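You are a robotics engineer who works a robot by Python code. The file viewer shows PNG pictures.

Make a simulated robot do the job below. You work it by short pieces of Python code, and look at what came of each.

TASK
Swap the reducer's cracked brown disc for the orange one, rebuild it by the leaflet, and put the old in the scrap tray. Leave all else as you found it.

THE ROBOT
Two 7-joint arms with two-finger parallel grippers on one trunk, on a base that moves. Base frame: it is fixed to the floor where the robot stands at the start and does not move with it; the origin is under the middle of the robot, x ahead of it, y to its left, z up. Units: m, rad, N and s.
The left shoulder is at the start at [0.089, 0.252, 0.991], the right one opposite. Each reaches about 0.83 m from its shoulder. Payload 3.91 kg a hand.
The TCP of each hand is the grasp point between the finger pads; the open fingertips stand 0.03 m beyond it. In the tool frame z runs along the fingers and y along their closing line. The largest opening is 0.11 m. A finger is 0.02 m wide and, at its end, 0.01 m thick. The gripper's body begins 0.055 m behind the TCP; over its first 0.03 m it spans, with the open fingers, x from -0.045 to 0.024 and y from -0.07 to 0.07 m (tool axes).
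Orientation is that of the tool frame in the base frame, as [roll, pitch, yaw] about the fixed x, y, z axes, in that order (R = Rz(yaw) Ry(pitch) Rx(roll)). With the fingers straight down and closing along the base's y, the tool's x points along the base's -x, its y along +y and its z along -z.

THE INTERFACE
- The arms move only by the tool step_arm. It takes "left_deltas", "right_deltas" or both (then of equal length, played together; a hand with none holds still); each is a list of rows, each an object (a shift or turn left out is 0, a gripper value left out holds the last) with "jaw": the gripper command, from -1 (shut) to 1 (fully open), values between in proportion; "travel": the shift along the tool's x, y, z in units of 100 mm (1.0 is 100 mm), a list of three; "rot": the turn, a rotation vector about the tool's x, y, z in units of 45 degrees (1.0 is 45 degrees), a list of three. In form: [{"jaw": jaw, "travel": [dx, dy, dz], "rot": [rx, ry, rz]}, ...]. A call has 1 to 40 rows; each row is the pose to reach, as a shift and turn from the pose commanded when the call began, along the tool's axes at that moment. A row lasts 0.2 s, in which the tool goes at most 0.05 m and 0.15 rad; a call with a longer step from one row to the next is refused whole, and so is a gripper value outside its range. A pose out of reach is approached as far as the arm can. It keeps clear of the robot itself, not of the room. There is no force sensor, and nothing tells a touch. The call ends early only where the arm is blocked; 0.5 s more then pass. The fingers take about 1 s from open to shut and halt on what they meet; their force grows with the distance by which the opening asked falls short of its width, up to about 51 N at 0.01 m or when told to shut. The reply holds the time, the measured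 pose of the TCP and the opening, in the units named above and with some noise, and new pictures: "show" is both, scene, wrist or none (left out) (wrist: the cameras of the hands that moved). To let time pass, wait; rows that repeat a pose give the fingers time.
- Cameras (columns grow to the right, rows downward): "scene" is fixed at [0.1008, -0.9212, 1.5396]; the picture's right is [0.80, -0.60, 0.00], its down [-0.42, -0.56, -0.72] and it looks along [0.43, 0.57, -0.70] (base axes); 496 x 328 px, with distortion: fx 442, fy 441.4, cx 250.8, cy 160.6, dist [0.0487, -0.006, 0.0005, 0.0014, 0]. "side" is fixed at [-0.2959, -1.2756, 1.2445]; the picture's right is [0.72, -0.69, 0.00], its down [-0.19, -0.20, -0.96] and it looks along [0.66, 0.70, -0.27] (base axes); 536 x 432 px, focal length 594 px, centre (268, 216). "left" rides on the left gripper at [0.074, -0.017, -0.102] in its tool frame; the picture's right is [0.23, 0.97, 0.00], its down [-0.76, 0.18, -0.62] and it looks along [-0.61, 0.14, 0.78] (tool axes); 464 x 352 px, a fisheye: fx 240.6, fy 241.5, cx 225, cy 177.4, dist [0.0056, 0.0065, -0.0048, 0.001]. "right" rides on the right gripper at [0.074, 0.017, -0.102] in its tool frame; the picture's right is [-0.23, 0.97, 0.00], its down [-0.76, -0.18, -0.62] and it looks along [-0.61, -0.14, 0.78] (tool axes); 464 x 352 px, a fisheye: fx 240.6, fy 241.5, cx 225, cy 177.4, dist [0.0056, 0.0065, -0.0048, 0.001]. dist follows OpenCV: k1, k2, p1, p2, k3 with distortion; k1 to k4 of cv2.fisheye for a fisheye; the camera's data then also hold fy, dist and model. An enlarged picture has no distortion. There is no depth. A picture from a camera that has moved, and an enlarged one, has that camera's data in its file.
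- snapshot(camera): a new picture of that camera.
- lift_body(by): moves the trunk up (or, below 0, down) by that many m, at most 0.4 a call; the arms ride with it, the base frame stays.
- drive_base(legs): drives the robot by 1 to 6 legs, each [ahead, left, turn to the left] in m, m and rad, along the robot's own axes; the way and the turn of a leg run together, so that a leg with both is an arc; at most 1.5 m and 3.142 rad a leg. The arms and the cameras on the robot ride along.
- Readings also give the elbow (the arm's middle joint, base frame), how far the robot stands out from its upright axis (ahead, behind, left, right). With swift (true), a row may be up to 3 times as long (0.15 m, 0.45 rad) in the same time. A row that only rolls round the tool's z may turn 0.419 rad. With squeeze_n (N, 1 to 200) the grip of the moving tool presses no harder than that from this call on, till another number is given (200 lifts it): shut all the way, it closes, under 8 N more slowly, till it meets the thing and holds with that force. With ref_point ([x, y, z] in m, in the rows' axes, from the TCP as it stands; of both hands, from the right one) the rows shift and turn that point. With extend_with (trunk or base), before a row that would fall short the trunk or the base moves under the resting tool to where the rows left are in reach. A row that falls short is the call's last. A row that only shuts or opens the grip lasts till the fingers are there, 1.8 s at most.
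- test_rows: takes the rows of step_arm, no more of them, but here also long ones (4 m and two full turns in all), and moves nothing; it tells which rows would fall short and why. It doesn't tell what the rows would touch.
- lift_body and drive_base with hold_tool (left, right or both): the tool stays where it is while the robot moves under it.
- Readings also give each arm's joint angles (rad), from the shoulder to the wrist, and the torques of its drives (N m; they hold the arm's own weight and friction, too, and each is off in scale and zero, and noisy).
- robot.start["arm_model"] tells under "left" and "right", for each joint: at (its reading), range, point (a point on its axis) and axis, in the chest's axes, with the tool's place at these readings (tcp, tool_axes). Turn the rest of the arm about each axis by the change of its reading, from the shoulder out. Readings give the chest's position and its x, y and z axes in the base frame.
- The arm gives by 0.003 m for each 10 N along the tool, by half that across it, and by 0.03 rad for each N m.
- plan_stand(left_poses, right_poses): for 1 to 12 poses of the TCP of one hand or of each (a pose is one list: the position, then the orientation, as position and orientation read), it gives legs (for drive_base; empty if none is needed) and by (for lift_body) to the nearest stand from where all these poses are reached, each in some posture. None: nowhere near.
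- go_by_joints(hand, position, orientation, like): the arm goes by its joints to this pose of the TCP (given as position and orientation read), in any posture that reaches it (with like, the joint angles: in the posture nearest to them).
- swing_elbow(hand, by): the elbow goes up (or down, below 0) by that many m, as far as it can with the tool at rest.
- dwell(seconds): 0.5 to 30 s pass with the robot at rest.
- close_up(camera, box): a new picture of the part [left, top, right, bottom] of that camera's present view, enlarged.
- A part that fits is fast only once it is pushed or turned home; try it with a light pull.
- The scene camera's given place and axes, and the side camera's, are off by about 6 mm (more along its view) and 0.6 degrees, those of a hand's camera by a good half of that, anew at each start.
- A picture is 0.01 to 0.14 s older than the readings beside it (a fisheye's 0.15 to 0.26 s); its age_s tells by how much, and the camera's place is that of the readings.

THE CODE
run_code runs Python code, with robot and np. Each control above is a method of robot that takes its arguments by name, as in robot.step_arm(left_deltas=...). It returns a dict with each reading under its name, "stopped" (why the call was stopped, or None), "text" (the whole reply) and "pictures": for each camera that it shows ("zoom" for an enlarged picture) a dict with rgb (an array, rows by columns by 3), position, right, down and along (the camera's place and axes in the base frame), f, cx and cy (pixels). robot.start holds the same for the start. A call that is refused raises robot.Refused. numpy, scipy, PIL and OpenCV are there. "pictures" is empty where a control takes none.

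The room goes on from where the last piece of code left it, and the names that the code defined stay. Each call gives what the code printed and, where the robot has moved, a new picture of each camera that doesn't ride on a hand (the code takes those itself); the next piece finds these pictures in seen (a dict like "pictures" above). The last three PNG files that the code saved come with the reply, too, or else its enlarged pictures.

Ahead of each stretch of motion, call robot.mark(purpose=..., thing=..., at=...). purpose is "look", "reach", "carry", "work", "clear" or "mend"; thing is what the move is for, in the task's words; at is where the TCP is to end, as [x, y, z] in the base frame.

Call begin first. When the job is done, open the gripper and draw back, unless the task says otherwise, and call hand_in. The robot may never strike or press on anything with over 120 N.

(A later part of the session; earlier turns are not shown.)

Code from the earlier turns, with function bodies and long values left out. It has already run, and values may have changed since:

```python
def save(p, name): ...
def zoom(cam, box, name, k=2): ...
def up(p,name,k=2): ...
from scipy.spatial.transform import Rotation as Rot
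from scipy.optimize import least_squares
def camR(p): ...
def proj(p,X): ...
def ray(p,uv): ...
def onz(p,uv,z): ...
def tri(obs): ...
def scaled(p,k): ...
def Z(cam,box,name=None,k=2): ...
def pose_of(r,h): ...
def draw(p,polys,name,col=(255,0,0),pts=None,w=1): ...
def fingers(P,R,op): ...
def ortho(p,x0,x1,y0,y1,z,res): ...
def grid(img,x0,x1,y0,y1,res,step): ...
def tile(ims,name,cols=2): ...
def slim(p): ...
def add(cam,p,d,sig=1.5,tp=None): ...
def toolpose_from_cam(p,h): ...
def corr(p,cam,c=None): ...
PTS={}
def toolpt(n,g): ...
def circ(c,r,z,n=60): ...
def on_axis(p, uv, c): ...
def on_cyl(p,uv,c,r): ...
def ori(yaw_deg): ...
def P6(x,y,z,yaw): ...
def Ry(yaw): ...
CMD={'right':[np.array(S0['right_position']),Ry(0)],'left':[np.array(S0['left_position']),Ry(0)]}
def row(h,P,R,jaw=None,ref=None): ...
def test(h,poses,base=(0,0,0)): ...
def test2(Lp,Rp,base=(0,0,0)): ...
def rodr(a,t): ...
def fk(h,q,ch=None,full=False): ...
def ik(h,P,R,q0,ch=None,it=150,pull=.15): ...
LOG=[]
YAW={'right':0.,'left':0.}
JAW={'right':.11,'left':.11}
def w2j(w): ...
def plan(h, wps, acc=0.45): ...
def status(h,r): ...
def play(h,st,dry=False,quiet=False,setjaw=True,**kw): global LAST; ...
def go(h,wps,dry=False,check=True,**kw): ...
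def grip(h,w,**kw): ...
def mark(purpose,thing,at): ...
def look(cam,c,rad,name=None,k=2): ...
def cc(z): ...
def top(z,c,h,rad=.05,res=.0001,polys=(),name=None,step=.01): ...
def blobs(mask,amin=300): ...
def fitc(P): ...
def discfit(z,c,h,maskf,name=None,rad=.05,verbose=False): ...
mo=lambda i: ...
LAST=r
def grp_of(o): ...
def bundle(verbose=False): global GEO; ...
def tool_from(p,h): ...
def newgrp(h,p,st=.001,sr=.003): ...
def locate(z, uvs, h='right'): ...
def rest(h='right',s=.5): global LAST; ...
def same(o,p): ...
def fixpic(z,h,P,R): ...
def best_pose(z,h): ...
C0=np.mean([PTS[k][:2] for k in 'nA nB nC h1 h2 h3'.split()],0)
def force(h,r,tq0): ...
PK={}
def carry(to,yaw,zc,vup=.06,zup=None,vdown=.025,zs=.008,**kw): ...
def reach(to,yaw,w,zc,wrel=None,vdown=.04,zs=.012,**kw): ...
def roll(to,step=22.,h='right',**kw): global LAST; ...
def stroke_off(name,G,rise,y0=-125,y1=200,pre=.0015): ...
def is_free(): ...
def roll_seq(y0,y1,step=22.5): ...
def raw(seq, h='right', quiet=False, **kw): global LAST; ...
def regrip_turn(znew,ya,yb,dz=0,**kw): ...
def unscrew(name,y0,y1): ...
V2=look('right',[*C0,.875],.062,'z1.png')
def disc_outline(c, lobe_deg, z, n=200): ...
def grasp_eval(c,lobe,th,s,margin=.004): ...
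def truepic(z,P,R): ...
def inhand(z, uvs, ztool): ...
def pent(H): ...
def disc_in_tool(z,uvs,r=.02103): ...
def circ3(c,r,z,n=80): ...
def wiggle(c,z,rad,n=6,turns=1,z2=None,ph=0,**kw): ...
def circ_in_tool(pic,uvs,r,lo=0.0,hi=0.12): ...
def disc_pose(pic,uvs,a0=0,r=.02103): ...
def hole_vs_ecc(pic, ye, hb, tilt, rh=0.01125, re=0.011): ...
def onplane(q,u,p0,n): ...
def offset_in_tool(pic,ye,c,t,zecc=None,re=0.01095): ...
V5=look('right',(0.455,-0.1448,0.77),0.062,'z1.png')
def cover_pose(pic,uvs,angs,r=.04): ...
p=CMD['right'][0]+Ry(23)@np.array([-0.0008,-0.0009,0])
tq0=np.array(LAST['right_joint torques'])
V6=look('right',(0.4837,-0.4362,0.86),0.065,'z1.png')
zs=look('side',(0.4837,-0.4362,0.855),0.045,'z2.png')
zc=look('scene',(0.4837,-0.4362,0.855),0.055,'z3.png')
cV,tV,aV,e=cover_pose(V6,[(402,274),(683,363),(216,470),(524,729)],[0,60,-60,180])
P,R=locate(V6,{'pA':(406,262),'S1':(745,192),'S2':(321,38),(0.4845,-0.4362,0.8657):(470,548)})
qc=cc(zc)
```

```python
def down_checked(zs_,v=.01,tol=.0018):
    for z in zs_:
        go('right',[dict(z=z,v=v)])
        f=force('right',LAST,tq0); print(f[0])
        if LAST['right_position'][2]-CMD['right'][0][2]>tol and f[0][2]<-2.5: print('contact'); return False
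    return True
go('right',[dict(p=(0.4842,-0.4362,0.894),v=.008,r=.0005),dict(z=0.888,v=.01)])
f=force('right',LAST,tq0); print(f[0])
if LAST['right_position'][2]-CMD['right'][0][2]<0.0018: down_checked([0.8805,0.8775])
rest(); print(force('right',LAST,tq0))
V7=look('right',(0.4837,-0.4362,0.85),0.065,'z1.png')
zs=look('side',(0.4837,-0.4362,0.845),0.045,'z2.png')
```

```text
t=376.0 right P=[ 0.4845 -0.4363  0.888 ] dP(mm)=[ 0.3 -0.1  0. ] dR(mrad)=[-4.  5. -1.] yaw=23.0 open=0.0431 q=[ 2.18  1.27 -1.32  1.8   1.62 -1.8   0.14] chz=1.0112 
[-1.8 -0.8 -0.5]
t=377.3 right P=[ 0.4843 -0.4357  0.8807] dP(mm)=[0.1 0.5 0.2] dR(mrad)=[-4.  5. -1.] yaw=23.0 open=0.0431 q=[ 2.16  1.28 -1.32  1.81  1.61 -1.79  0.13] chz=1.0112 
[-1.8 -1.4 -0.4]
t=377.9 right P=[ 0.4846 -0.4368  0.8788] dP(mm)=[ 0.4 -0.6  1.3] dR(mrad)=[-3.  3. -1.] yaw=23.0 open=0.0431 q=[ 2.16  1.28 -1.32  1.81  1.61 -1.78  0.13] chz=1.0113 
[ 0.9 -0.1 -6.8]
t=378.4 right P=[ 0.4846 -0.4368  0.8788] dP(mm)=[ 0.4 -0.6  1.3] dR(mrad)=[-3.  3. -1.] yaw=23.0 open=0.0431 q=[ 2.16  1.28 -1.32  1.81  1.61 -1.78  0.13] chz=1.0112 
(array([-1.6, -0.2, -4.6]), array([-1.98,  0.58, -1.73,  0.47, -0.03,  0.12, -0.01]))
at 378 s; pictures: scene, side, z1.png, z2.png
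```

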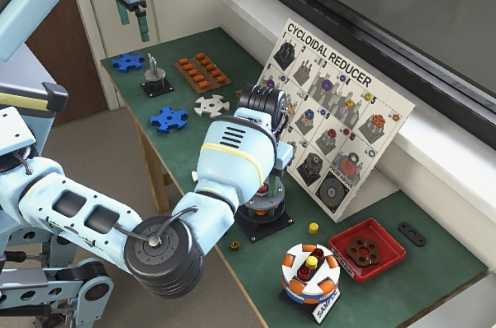

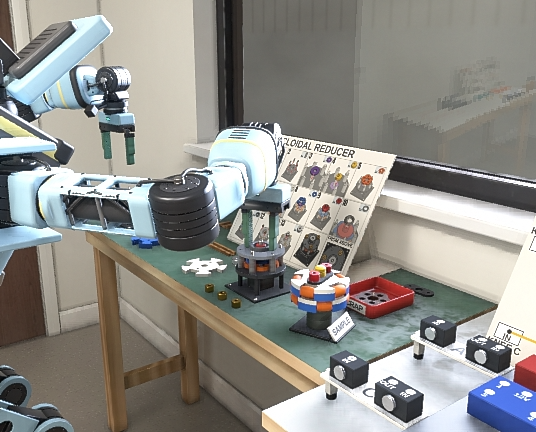

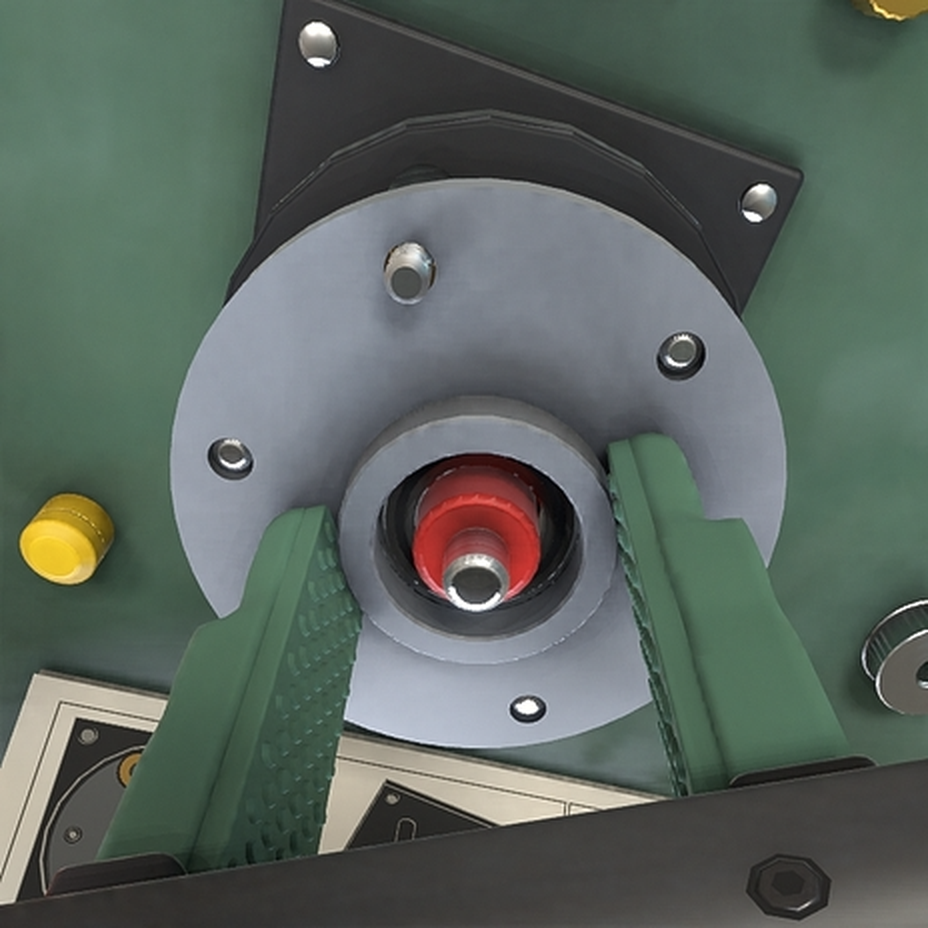

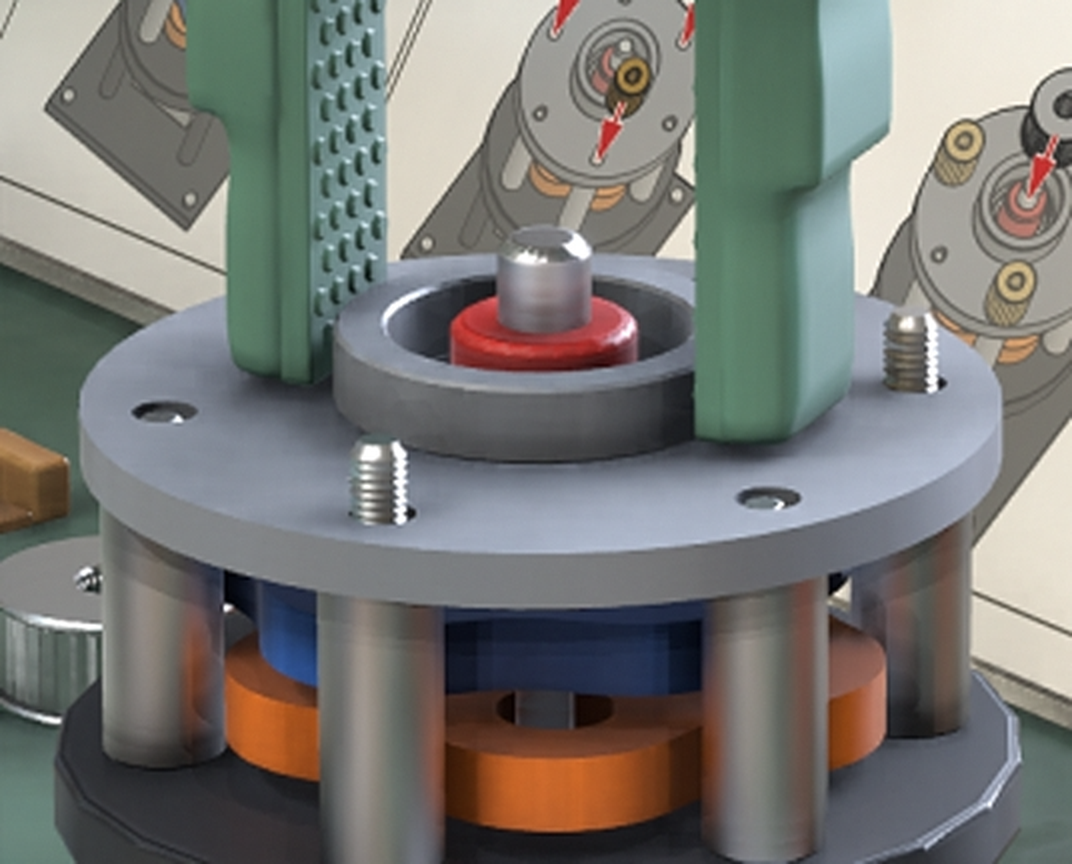

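```python
import re
for i,l in enumerate(LOG):
    if 'right_position' not in l: continue
    p=np.array(l['right_position'])
    if 0.88<p[2]<0.90 and 0.030<np.linalg.norm(p[:2]-C0[:2])<0.05:
        print(i,[v for k,v in l.items() if 'time' in k],p,l['right_opening'],round(l['right_joint angles'][6],3),l['right_joint torques'])
for k in 'BAC': print(k,{a:b for a,b in PK[k].items() if a!='pic'},'pic' in PK[k])
print(LAST.keys())
```

```text
15 [29.7] [ 0.4898 -0.3969  0.887 ] 0.0325 0.653 [9.44, -0.15, 9.38, 0.19, 0.1, -0.18, -0.03]
16 [31.1] [ 0.4899 -0.3967  0.8871] 0.0176 0.654 [9.83, 0.21, 9.41, -0.01, 0.17, -0.14, -0.06]
17 [31.7] [ 0.49   -0.3967  0.8871] 0.0176 0.654 [13.58, 0.52, 15.08, -0.45, -0.12, -0.34, -0.07]
18 [32.9] [ 0.4899 -0.3967  0.8871] 0.0176 0.653 [12.44, 0.58, 12.5, -0.2, -0.08, -0.22, -0.03]
19 [36.0] [ 0.489  -0.396   0.8879] 0.0164 -2.492 [13.0, 0.32, 13.65, 0.41, 0.79, -0.54, -0.02]
20 [37.1] [ 0.4889 -0.396   0.8879] 0.0164 -2.489 [9.45, 0.93, 9.97, 0.81, 0.76, -0.17, -0.03]
21 [38.3] [ 0.4895 -0.3968  0.8875] 0.0278 -2.489 [9.76, 1.57, 9.46, 0.23, 0.03, -0.12, -0.09]
22 [42.5] [ 0.4891 -0.3977  0.8867] 0.0175 2.829 [9.55, 0.39, 9.73, -0.2, 0.22, -0.16, -0.06]
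23 [42.8] [ 0.4892 -0.3977  0.8868] 0.0175 2.829 [11.09, -0.34, 10.8, -0.46, 0.22, -0.29, -0.04]
24 [46.9] [ 0.4883 -0.3967  0.8861] 0.0174 -2.84 [12.68, 1.33, 13.03, -0.02, -0.17, -0.24, -0.06]
25 [47.4] [ 0.4882 -0.3967  0.8861] 0.0174 -2.841 [10.52, 0.91, 10.01, -0.03, 0.17, -0.12, -0.11]
26 [48.0] [ 0.4883 -0.3967  0.8863] 0.0283 -2.841 [9.82, 0.75, 9.22, 0.18, 0.1, -0.16, -0.07]
27 [52.6] [ 0.4894 -0.3957  0.8868] 0.0169 2.834 [9.75, 0.18, 9.53, -0.04, 0.11, -0.12, -0.06]
28 [53.0] [ 0.4888 -0.397   0.886 ] 0.0169 2.836 [12.36, 0.74, 12.42, 0.6, 0.57, -0.41, -0.03]
29 [56.9] [ 0.4893 -0.3969  0.8872] 0.0169 -2.841 [11.03, 1.23, 11.79, -0.37, -0.36, 0.09, -0.03]
30 [57.5] [ 0.4896 -0.397   0.8875] 0.0279 -2.841 [9.79, 0.46, 9.23, 0.31, 0.14, -0.12, -0.02]
31 [61.8] [ 0.4894 -0.3969  0.8875] 0.0176 2.829 [9.52, -0.07, 9.63, 0.04, 0.28, -0.13, -0.13]
32 [62.4] [ 0.4894 -0.3969  0.8875] 0.0173 2.831 [12.85, 0.81, 13.63, 0.56, 0.82, -0.49, -0.06]
33 [66.4] [ 0.4894 -0.3957  0.8896] 0.0168 -2.838 [9.11, 1.47, 9.53, -0.11, -0.11, 0.07, -0.03]
34 [67.0] [ 0.4891 -0.3974  0.8888] 0.028 -2.836 [9.62, 1.77, 9.4, 0.28, 0.1, -0.1, 0.01]
35 [71.3] [ 0.4887 -0.3979  0.8893] 0.0175 2.833 [9.9, 0.24, 9.72, -0.05, 0.14, -0.14, -0.08]
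36 [72.0] [ 0.4884 -0.3973  0.8894] 0.0175 2.833 [13.11, 0.1, 14.07, -0.63, -0.09, -0.27, -0.09]
39 [84.6] [ 0.4475 -0.4517  0.886 ] 0.0298 0.295 [7.37, 2.98, 9.08, 0.29, 0.06, -0.05, -0.03]
40 [86.1] [ 0.4475 -0.4517  0.8861] 0.0168 0.293 [7.78, 2.55, 9.47, 0.27, 0.11, -0.15, -0.08]
41 [88.9] [ 0.4486 -0.4522  0.8871] 0.0167 -2.845 [7.55, 2.84, 9.65, 0.16, 0.01, -0.06, -0.06]
42 [94.0] [ 0.4483 -0.4525  0.8869] 0.0173 2.826 [7.84, 1.02, 9.39, -0.01, 0.14, -0.14, -0.05]
43 [97.8] [ 0.4465 -0.4524  0.888 ] 0.017 -2.847 [7.31, 1.25, 9.6, -0.15, 0.17, -0.14, -0.1]
44 [102.7] [ 0.4467 -0.4524  0.8875] 0.0175 2.829 [7.47, 1.26, 9.34, 0.03, 0.28, -0.12, -0.08]
45 [106.5] [ 0.4468 -0.4523  0.8885] 0.0176 -2.843 [7.5, 2.01, 9.45, 0.15, 0.13, -0.1, -0.11]
46 [111.4] [ 0.4482 -0.4518  0.8892] 0.0181 2.824 [7.36, 0.06, 9.62, 0.14, 0.15, -0.11, -0.12]
47 [115.2] [ 0.4481 -0.4524  0.8893] 0.0181 -2.848 [7.25, 1.42, 9.38, 0.2, 0.17, -0.13, -0.08]
48 [120.1] [ 0.4477 -0.4526  0.8893] 0.0179 2.831 [7.72, 1.08, 9.33, -0.39, 0.23, -0.14, -0.11]
49 [123.9] [ 0.4458 -0.451   0.8918] 0.0179 -2.84 [7.55, 1.78, 9.37, 0.17, 0.2, -0.04, -0.01]
52 [133.1] [ 0.5157 -0.4599  0.8858] 0.0297 0.279 [9.74, 1.67, 9.38, 0.51, 0.16, -0.22, -0.11]
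53 [134.3] [ 0.5153 -0.4607  0.8867] 0.0174 0.276 [10.02, 0.08, 9.45, 0.34, 0.19, -0.04, -0.1]
54 [137.2] [ 0.5161 -0.4594  0.8875] 0.017 -2.862 [8.35, 1.82, 8.6, 0.67, 0.79, -1.09, -0.09]
55 [142.5] [ 0.5165 -0.4603  0.888 ] 0.0174 2.813 [10.1, 0.1, 9.76, 0.24, 0.14, -0.14, -0.1]
56 [146.3] [ 0.5157 -0.4609  0.8874] 0.0168 -2.866 [10.01, 0.97, 10.08, 0.18, 0.07, -0.23, -0.11]
57 [151.2] [ 0.515  -0.4606  0.8874] 0.0176 2.81 [10.13, 0.57, 9.49, 0.4, 0.14, -0.16, -0.07]
58 [155.0] [ 0.5168 -0.4604  0.8887] 0.0166 -2.866 [9.91, 1.85, 9.59, 0.35, 0.42, -0.87, -0.07]
59 [159.9] [ 0.5162 -0.4602  0.8894] 0.0179 2.812 [10.48, 0.59, 9.66, 0.3, -0.01, -0.13, -0.08]
60 [163.8] [ 0.5158 -0.4602  0.8884] 0.0169 -2.862 [10.24, 0.99, 9.08, 0.22, 0.16, -0.5, -0.03]
61 [168.7] [ 0.5157 -0.4602  0.8882] 0.0177 2.808 [10.12, 0.67, 9.52, 0.21, 0.28, -0.15, -0.1]
62 [172.5] [ 0.5161 -0.4596  0.8917] 0.0169 -2.864 [12.3, 1.08, 12.68, 0.45, -0.33, 0.08, -0.05]
63 [173.0] [ 0.5161 -0.4596  0.8917] 0.0169 -2.862 [10.46, 0.33, 9.17, 0.47, 0.11, 0.01, 0.0]
64 [176.1] [ 0.5159 -0.4604  0.8905] 0.0177 -0.764 [10.44, 0.24, 9.58, 0.3, 0.15, -0.2, -0.1]
65 [178.1] [ 0.5161 -0.4597  0.894 ] 0.0177 -2.862 [10.12, -0.19, 10.1, 0.57, 0.06, -0.19, -0.12]
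B {'g': array([ 0.4886, -0.3964,  0.8862]), 'p': array([ 0.399 , -0.372 ,  0.7988]), 'pyaw': 180} False
A {'g': array([ 0.4468, -0.4517,  0.8864]), 'p': array([ 0.394 , -0.42  ,  0.7988]), 'pyaw': 180} False
C {'g': array([ 0.5157, -0.4604,  0.8864]), 'p': array([ 0.39  , -0.468 ,  0.7981]), 'pyaw': 180} False
dict_keys(['stopped', 'text', 'time_s', 'left_position', 'left_orientation', 'left_opening', 'left_joint angles', 'left_joint torques', 'left_elbow', 'right_position', 'right_orientation', 'right_opening', 'right_joint angles', 'right_joint torques', 'right_elbow', 'trunk travel left (down, up)', 'robot x, y, heading', 'stands out', 'chest position', 'chest axes', 'pictures'])
at 378 s; pictures: none, as the robot has not moved
```

```python
mark('clear','cover',(0.4842,-0.4362,0.91))
play('right',[np.r_[0.4842,-0.4362,0.8792,23,0.054]],quiet=True)
mark('reach','nut',(0.399,-0.372,0.7988))
go('right',[dict(z=0.890,v=.06,r=.002),dict(z=0.912,v=.15,r=.009),dict(p=(0.399,-0.372,0.905),yaw=180,w=0.031,r=.02),dict(z=0.812,v=.14,r=.002),dict(z=0.7988,v=.04)])
rest()
N1=look('right',(0.399,-0.372,0.772),0.03,'z1.png')
zs=look('side',(0.4837,-0.4362,0.84),0.06,'z2.png')
```

```text
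t=385.0 right P=[ 0.3995 -0.3714  0.7984] dP(mm)=[ 0.5  0.6 -0.4] dR(mrad)=[-2. -1. -2.] yaw=180.0 open=0.031 q=[ 1.9   1.41 -1.3   2.24  1.52 -1.59 -2.32] chz=1.0113 
t=385.5 right P=[ 0.3994 -0.3715  0.7986] dP(mm)=[ 0.4  0.5 -0.2] dR(mrad)=[-2. -1. -2.] yaw=180.0 open=0.031 q=[ 1.9   1.41 -1.3   2.24  1.52 -1.59 -2.32] chz=1.0113
at 385 s; pictures: scene, side, z1.png, z2.png
```

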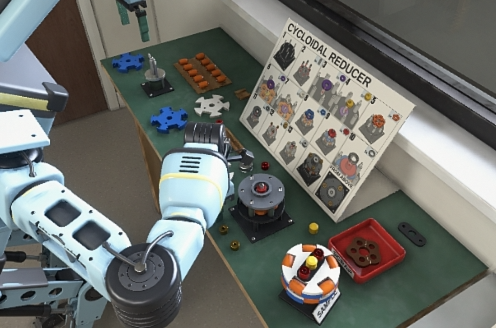

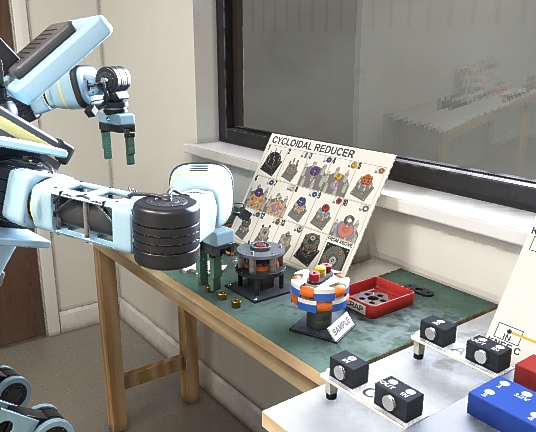

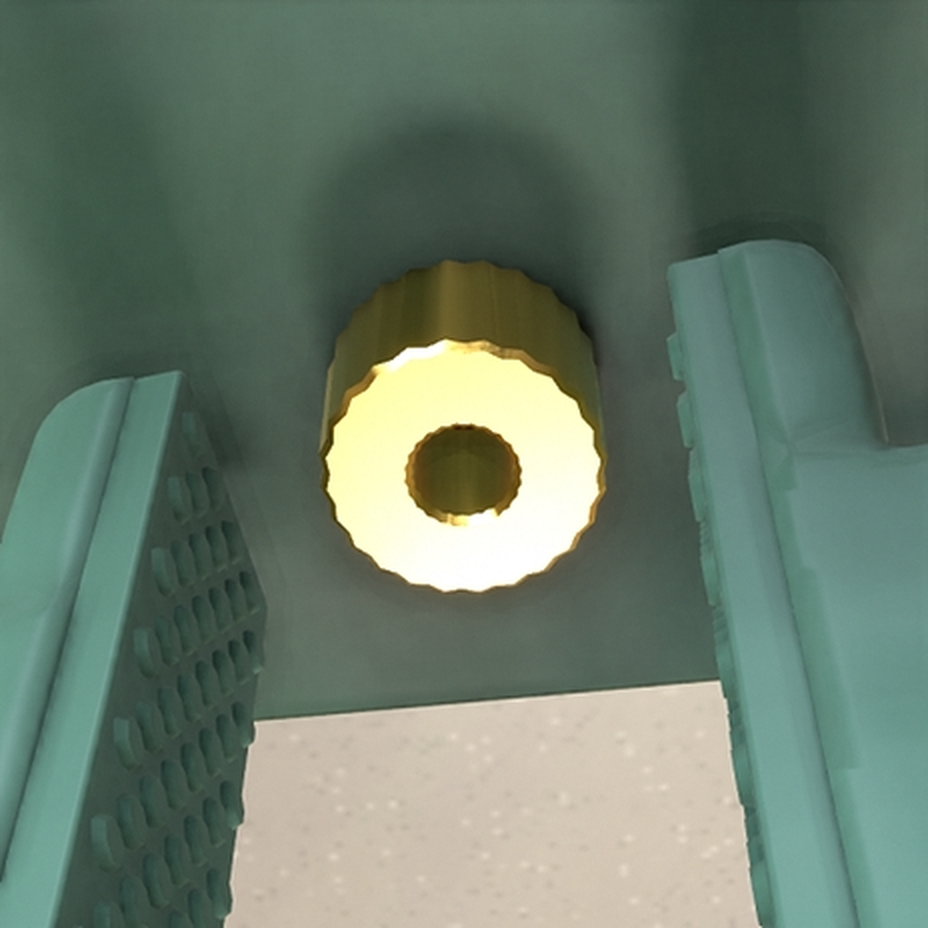

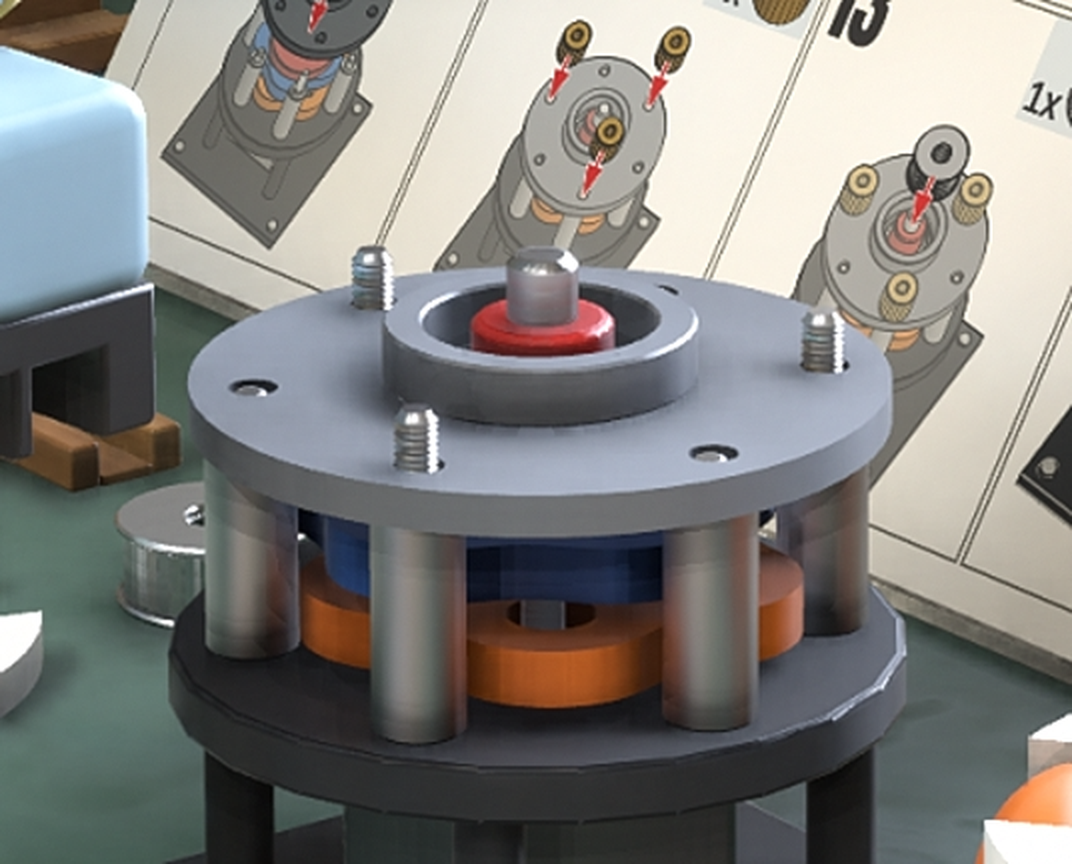

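```python
rim=[(322,470),(345,400),(400,353),(465,339),(535,355),(585,405),(606,472),(590,530),(535,576),(465,592),(395,576),(342,528)]
for zt in (0.0245,0.025,0.0255): print(zt,fitc(inhand(N1,rim,zt)),inhand(N1,[(463,475)],zt))
```

```text
0.0245 (array([0.0013, 0.0008]), np.float64(0.009388358768639143)) [[0.001  0.0006]]
0.025 (array([0.001 , 0.0008]), np.float64(0.00942649614971322)) [[0.0007 0.0006]]
0.0255 (array([0.0007, 0.0007]), np.float64(0.009464633530787291)) [[0.0005 0.0005]]
at 385 s; pictures: none, as the robot has not moved
```

```python
play('right',[np.r_[0.3997,-0.3726,0.7988,180,0.031]],quiet=True)
grip('right',0.0,squeeze_n=30)
assert 0.015<LAST['right_opening']<0.020
sB=np.array([0.4887,-0.3965])
mark('carry','nut',(sB[0],sB[1],0.8905))
go('right',[dict(z=0.809,v=.04,r=.002),dict(z=0.910,v=.14,r=.012),dict(p=(sB[0],sB[1],0.910),yaw=198,r=.006,v=.14),dict(z=0.8965,v=.04)])
rest(); tq0=np.array(LAST['right_joint torques'])
N2=look('right',(0.485,-0.415,0.86),0.06,'z1.png')
zs=look('side',(sB[0],sB[1],0.862),0.025,'z2.png')
```

```text
t=387.0 right P=[ 0.4002 -0.3729  0.7989] dP(mm)=[ 0.5 -0.3  0.1] dR(mrad)=[-2. -1. -2.] yaw=180.0 open=0.0169 q=[ 1.9   1.41 -1.3   2.23  1.52 -1.59 -2.32] chz=1.0113 
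t=389.5 right P=[ 0.4895 -0.397   0.8958] dP(mm)=[ 0.8 -0.5 -0.7] dR(mrad)=[-2.  0. -0.] yaw=198.0 open=0.0169 q=[ 2.14  1.19 -1.24  1.84  1.63 -1.85 -2.81] chz=1.0111 
t=390.0 right P=[ 0.4895 -0.3969  0.8961] dP(mm)=[ 0.8 -0.4 -0.4] dR(mrad)=[-2.  0. -2.] yaw=198.0 open=0.0169 q=[ 2.14  1.19 -1.24  1.84  1.63 -1.85 -2.81] chz=1.0111
at 390 s; pictures: scene, side, z1.png, z2.png
```

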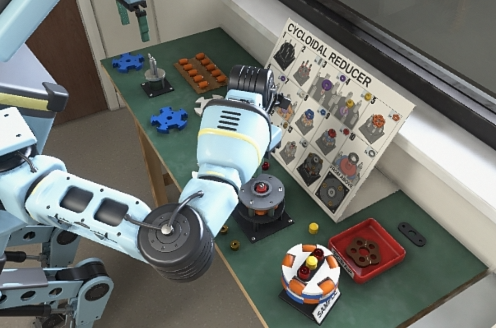

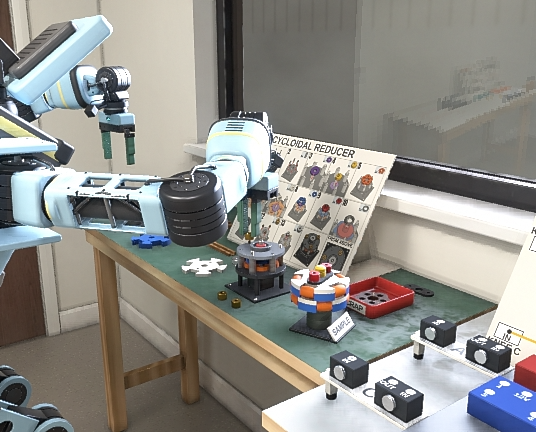

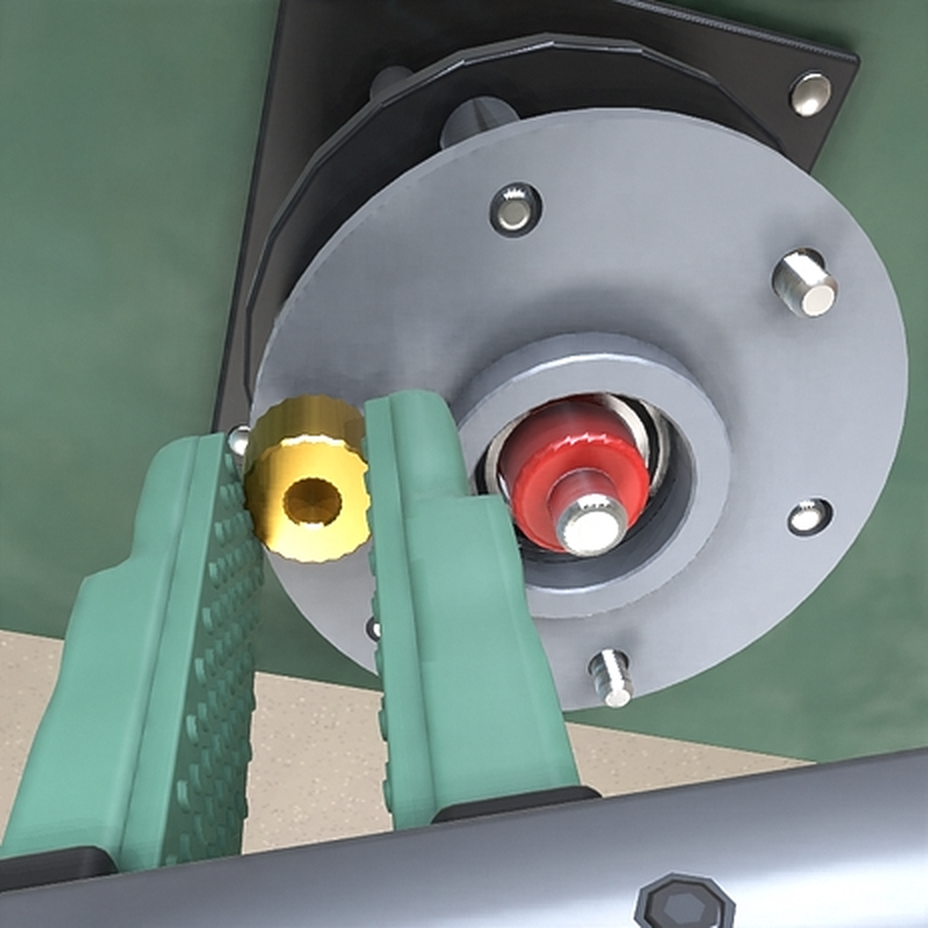

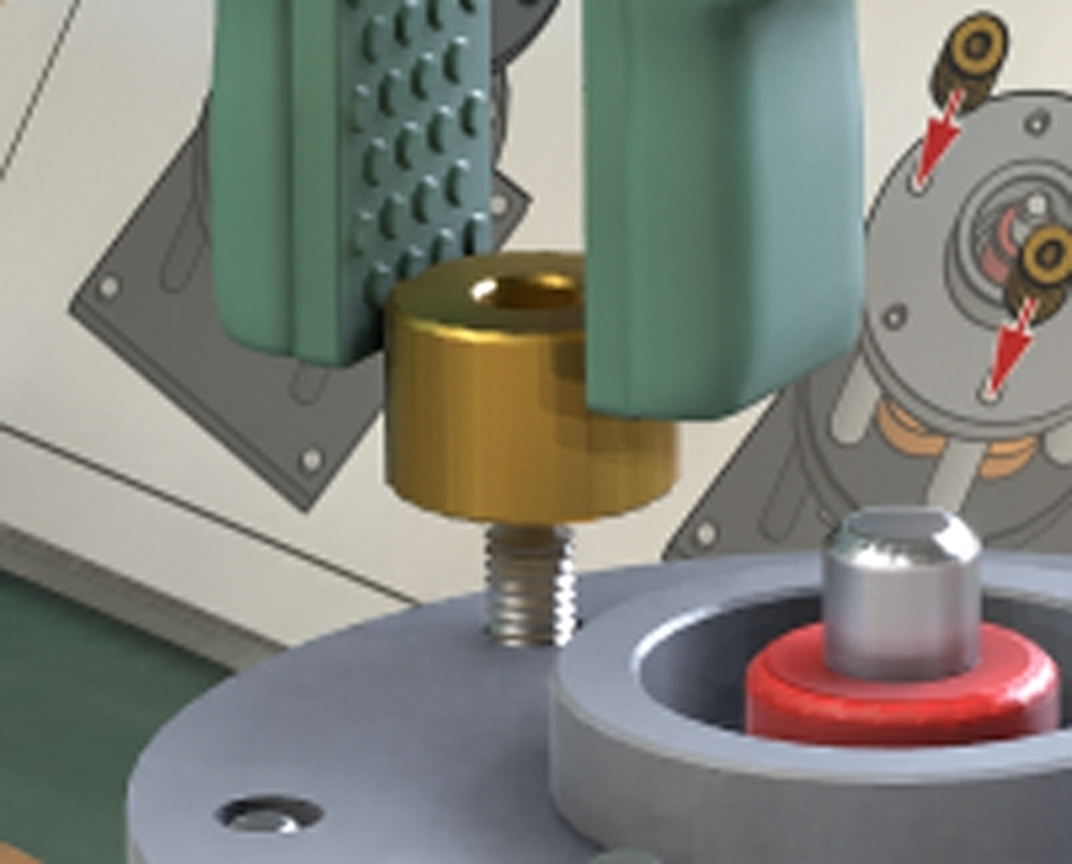

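```python
P,R=locate(N2,dict(p2=(514,213),pC=(818,299),p3=(809,519),pA=(617,699)))
cn=np.r_[inhand(N2,[(312,502)],0.025)[0],0.025]; d=(P+R@(cn+[0,0,0.013]))[:2]-PTS['pB'][:2]; print(cn,d*1000)
if np.linalg.norm(d)<0.0012:
    p=CMD['right'][0][:2]-0.7*d
    go('right',[dict(p=(p[0],p[1],0.895),v=.008,r=.0005),dict(z=0.8885,v=.01)])
    rest(); print(force('right',LAST,tq0))
    zs=look('side',(sB[0],sB[1],0.862),0.025,'z2.png')
```

```text
locate: P [ 0.4892 -0.3968  0.8964] rot [ 1.   1.9 -1.9] rms px 0.51 cmd [ 0.4887 -0.3965  0.8965]
[0.0001 0.0001 0.025 ] [ 0.5162 -0.3383]
t=391.2 right P=[ 0.4891 -0.3968  0.8895] dP(mm)=[ 0.8 -0.5  1. ] dR(mrad)=[ 1. -2. -3.] yaw=198.0 open=0.0169 q=[ 2.13  1.2  -1.24  1.85  1.62 -1.83 -2.8 ] chz=1.0112 
t=391.7 right P=[ 0.4891 -0.3968  0.8895] dP(mm)=[ 0.8 -0.5  1. ] dR(mrad)=[ 2. -4. -3.] yaw=198.0 open=0.0169 q=[ 2.13  1.2  -1.24  1.85  1.62 -1.83 -2.8 ] chz=1.0111 
(array([-3.9,  0.4, -6. ]), array([-2.46,  0.24, -2.74,  0.4 ,  0.76, -0.64,  0.01]))
at 392 s; pictures: scene, side, z2.png
```

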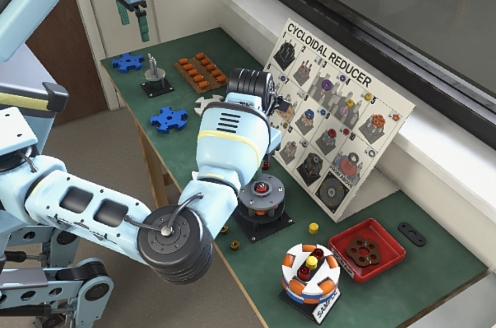

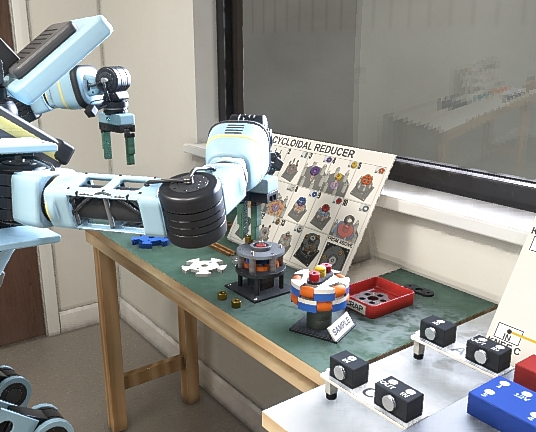

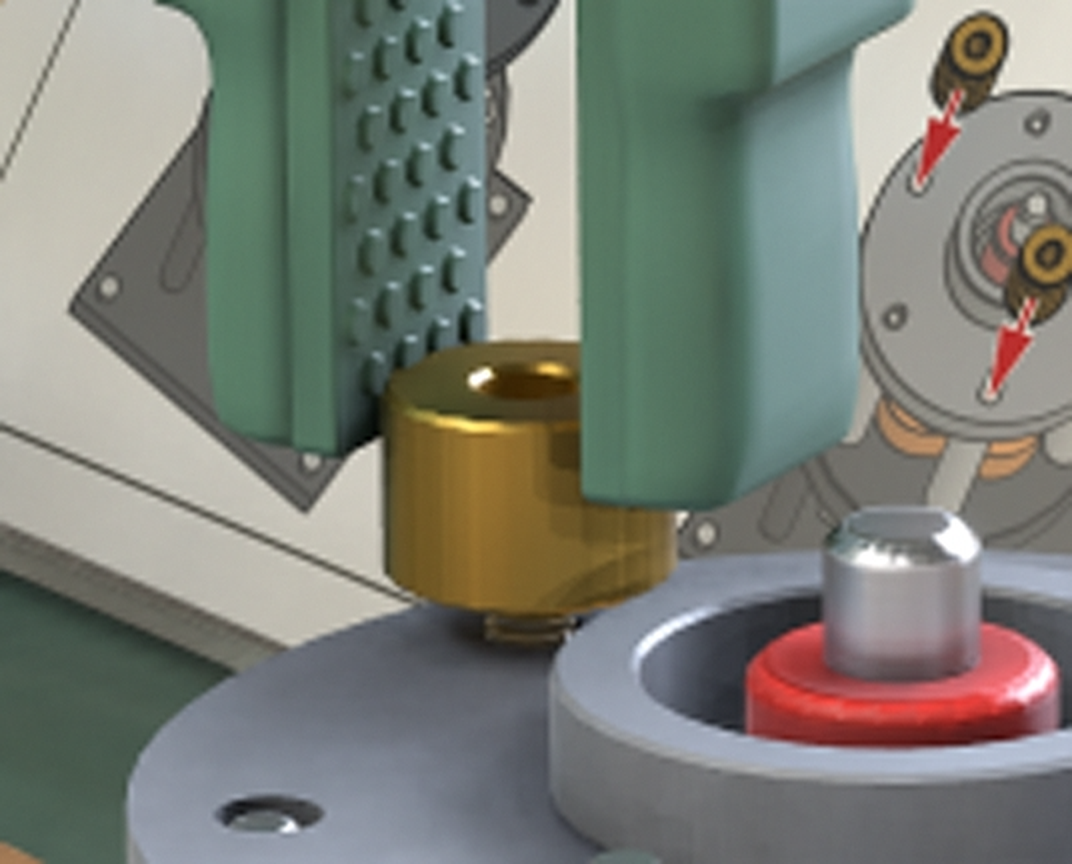

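```python
mark('work','nut',(sB[0],sB[1],0.8863))
raw([(0.8885,v,0) for v in roll_seq(198,-123)])
print(force('right',LAST,tq0))
zs=look('side',(sB[0],sB[1],0.862),0.025,'z2.png')
```

```text
t=395.3 right P=[ 0.4901 -0.3959  0.8894] dP(mm)=[1.8 0.4 0.9] dR(mrad)=[ 3. -4. -4.] yaw=-123.0 open=0.0169 q=[ 2.2   1.21 -1.33  1.85  1.64 -1.8   2.8 ] chz=1.0111 
   tq [8.56, 2.5, 7.98, 0.83, 0.75, -0.72, -0.02]
(array([-3.3,  1. , -3.6]), array([-1.79, -0.03, -1.53,  0.56,  0.65, -0.56,  0.05]))
at 395 s; pictures: scene, side, z2.png
```

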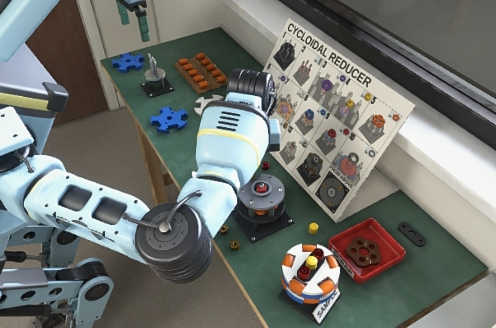

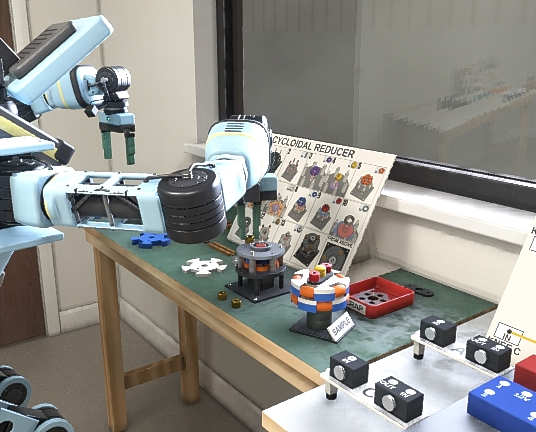

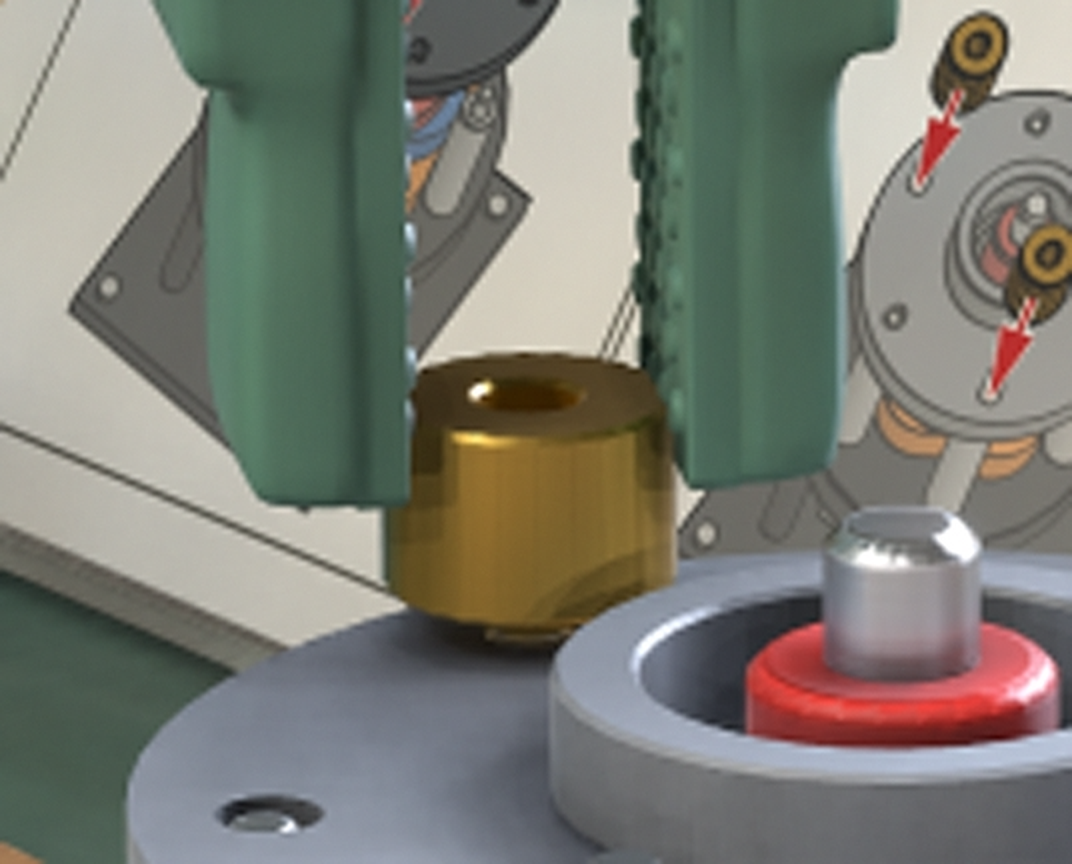

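```python
def rewind(xy,znew,ya,**kw):
    # open, roll back to ya, settle on the nut's axis and close
    global LAST
    h='right'; p0=CMD[h][0].copy(); y=YAW[h]; s=np.sign(ya-y); p1=np.r_[xy,znew]
    R0=CMD[h][1]; dl=list(map(float,R0.T@(p1-p0)/.1)); Z0=[0.,0.,0.]
    rows=[{'travel':Z0,'rot':[0,0,0.],'jaw':w2j(.028)}]
    rows+=[{'travel':Z0,'rot':[0,0,float(-(v-y)/45)],'jaw':w2j(.028)} for v in roll_seq(y,ya-5*s)]
    rows+=[{'travel':dl,'rot':[0,0,float(-(ya-y)/45)],'jaw':w2j(w)} for w in (.028,0)]
    r=robot.step_arm(right_deltas=rows,**kw); LAST=r; LOG.append({k:v for k,v in r.items() if k!='pictures'})
    CMD[h]=[p1,Ry(ya)]; YAW[h]=ya; JAW[h]=0
    if r['stopped']: print(r['text']); raise RuntimeError('stopped')
    return r
def turn(yb,dz=0):
    z=CMD['right'][0][2]+dz; ya=YAW['right']
    if dz: raw([(z,ya-5,0)]+[(z,v,0) for v in roll_seq(ya-5,yb)])
    else: raw([(z,v,0) for v in roll_seq(ya,yb)])
    return LAST['right_joint torques'][6]
for k,zn in enumerate((0.8885,0.8878,0.8872)):
    rewind((0.4887,-0.3964),zn,198)
    t7=turn(-123,dz=-0.0006); print(force('right',LAST,tq0)[0])
    if abs(t7+0.07)>0.15: break
zs=look('side',(sB[0],sB[1],0.862),0.025,'z2.png')
```

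```text
t=404.2 right P=[ 0.4882 -0.3972  0.8873] dP(mm)=[-0.5 -0.8 -0.6] dR(mrad)=[-1.  0.  2.] yaw=-123.0 open=0.0169 q=[ 2.18  1.21 -1.31  1.85  1.63 -1.8   2.79] chz=1.0115 
   tq [9.35, 1.59, 9.86, 0.46, 0.19, 0.03, -0.05]
[ 1.2  1.8 -1.5]
t=413.1 right P=[ 0.4894 -0.3961  0.8867] dP(mm)=[ 0.7  0.3 -0.5] dR(mrad)=[-3. -0.  1.] yaw=-123.0 open=0.0166 q=[ 2.16  1.21 -1.3   1.85  1.63 -1.81  2.79] chz=1.0125 
   tq [9.64, 1.62, 9.63, 0.33, 0.42, -0.22, -0.04]
[ 0.5  1.7 -1.1]
t=422.0 right P=[ 0.4884 -0.3972  0.886 ] dP(mm)=[-0.3 -0.8 -0.6] dR(mrad)=[2. 1. 2.] yaw=-123.0 open=0.0166 q=[ 2.16  1.21 -1.3   1.85  1.63 -1.8   2.79] chz=1.0131 
   tq [9.68, 1.33, 9.82, 0.31, 0.1, -0.11, -0.03]
[ 1.7  1.9 -1.2]
at 422 s; pictures: scene, side, z2.png
```

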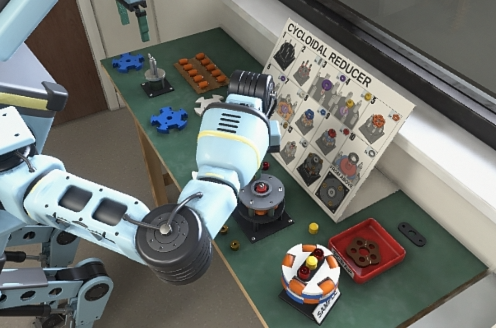

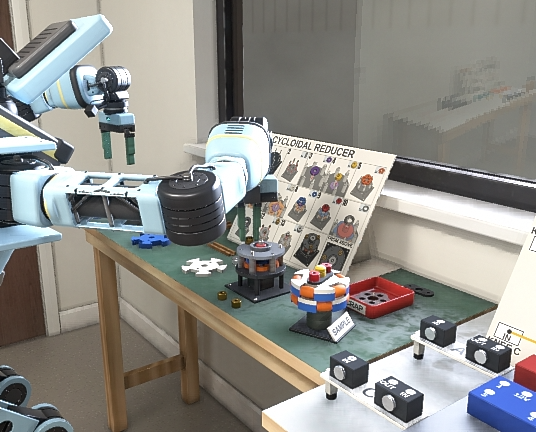

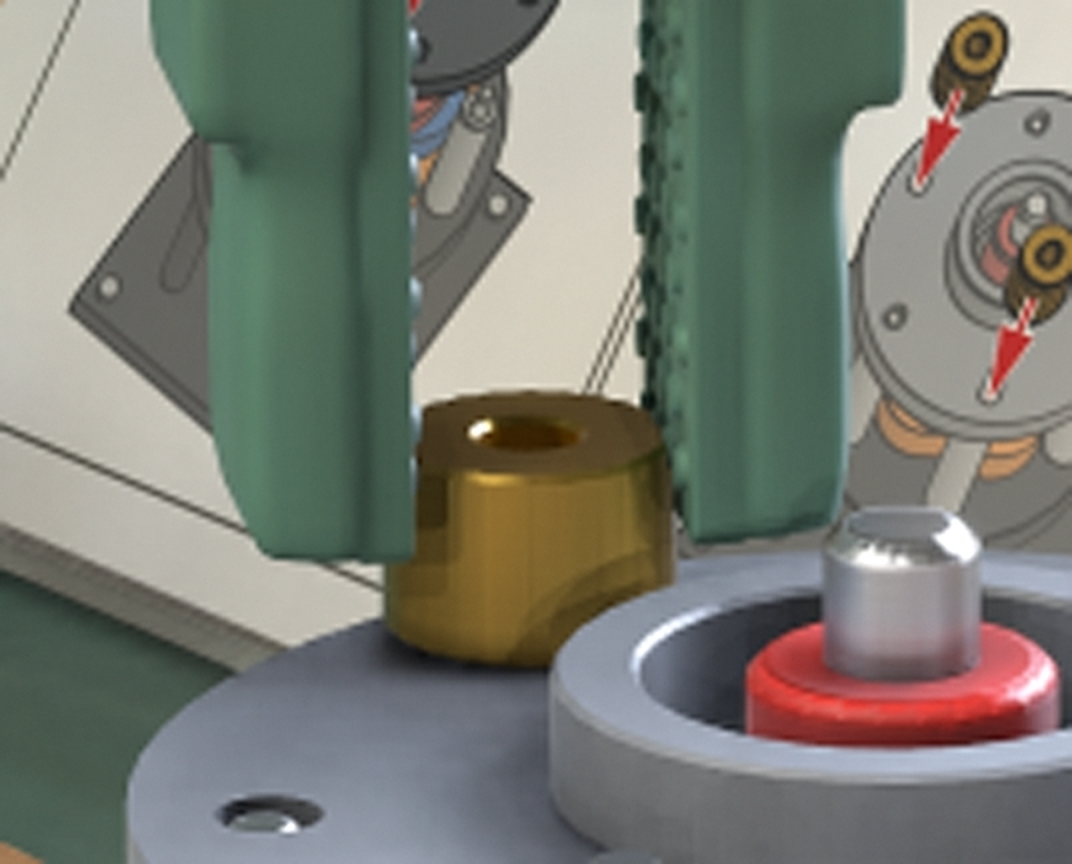

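```python
qs=cc(zs); print(proj(qs,[PTS['nB'],PTS['nB']+[0,0,0.001]]))
rewind((0.4887,-0.3964),0.8868,198)
for yb in (98,53,8,-37,-82,-123):
    t7=turn(yb)
    if abs(t7+0.06)>0.12: break
zs=look('side',(sB[0],sB[1],0.862),0.025,'z2.png')
```

```text
[[525.9822 436.4101]
 [525.8114 421.7564]]
t=428.9 right P=[ 0.4886 -0.3972  0.8861] dP(mm)=[-0.1 -0.8 -0.7] dR(mrad)=[ 1. -0. -5.] yaw=98.0 open=0.0169 q=[ 2.15  1.21 -1.28  1.85  1.62 -1.81 -1.06] chz=1.0108 
   tq [9.78, 1.38, 9.9, 0.21, 0.12, -0.13, -0.02]
t=429.8 right P=[ 0.4884 -0.3971  0.886 ] dP(mm)=[-0.3 -0.7 -0.8] dR(mrad)=[-1.  0. -2.] yaw=53.0 open=0.0169 q=[ 2.15  1.21 -1.29  1.85  1.62 -1.81 -0.27] chz=1.0134 
   tq [10.04, 1.49, 10.0, 0.11, 0.16, -0.16, -0.1]
t=430.8 right P=[ 0.4883 -0.3969  0.8861] dP(mm)=[-0.4 -0.5 -0.7] dR(mrad)=[-2.  1.  9.] yaw=8.0 open=0.0175 q=[ 2.13  1.2  -1.26  1.85  1.62 -1.82  0.5 ] chz=1.0133 
   tq [9.51, 2.19, 9.72, -0.19, 0.18, -0.13, 0.18]
at 431 s; pictures: scene, side, z2.png
```

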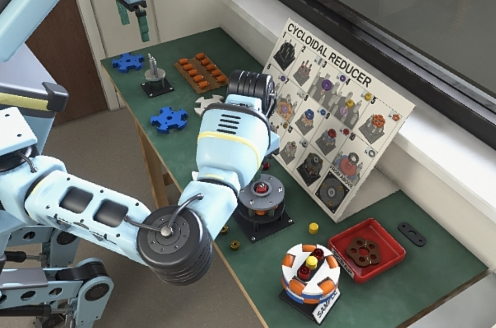

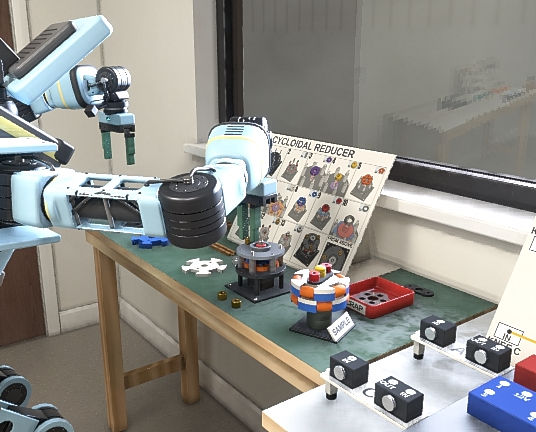

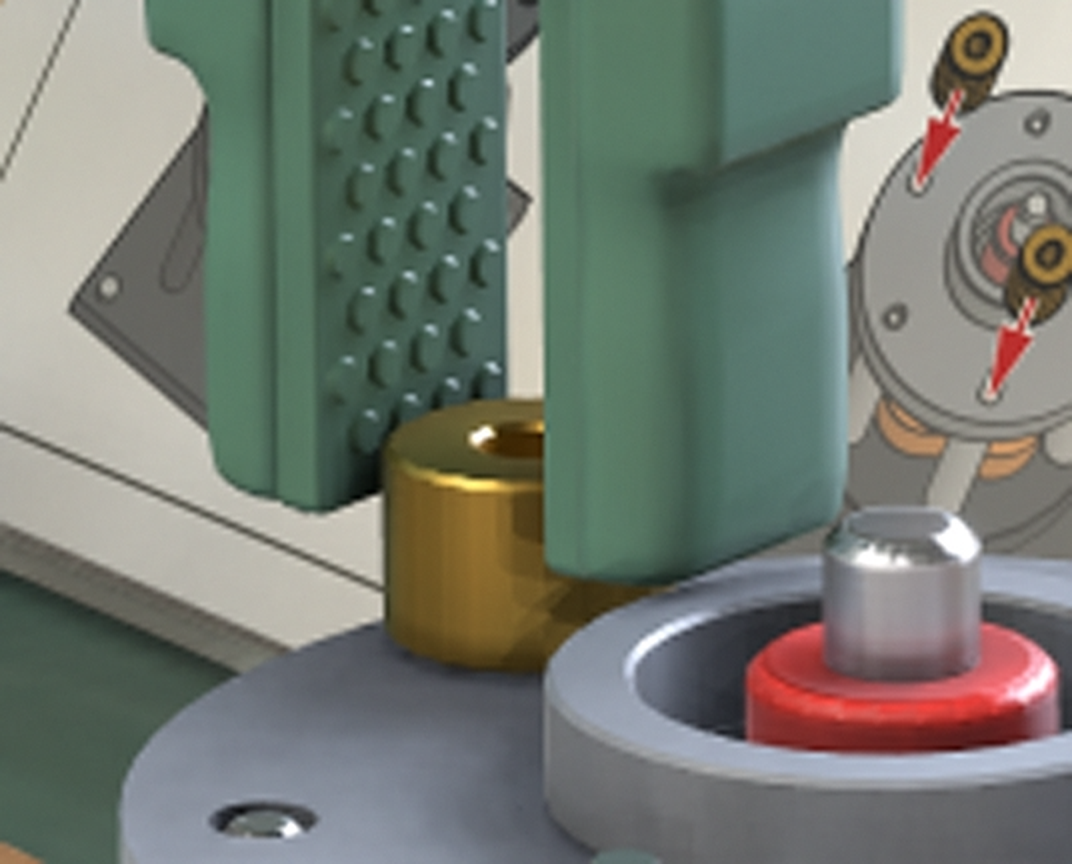

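```python
Na=look('right',(sB[0],sB[1],0.861),0.016,'z1.png')
raw([(0.8868,8,0),(0.8868,5,0),(0.8868,2,0)],squeeze_n=45)
rest(); print(LAST['right_joint torques'])
Nb=look('right',(sB[0],sB[1],0.861),0.016,'z2.png')
```

```text
t=431.6 right P=[ 0.4884 -0.3969  0.8861] dP(mm)=[-0.3 -0.5 -0.7] dR(mrad)=[ 0.  0. 12.] yaw=2.0 open=0.0177 q=[ 2.15  1.21 -1.29  1.85  1.62 -1.81  0.6 ] chz=1.0132 
   tq [9.52, 1.61, 9.81, -0.11, 0.04, -0.2, 0.17]
t=432.1 right P=[ 0.4884 -0.3969  0.8861] dP(mm)=[-0.3 -0.5 -0.7] dR(mrad)=[-1.  1. 11.] yaw=2.0 open=0.0172 q=[ 2.15  1.21 -1.29  1.85  1.62 -1.81  0.6 ] chz=1.0132 
[9.82, 2.24, 9.4, -0.05, 0.1, -0.14, 0.16]
at 432 s; pictures: scene, side, z1.png, z2.png
```

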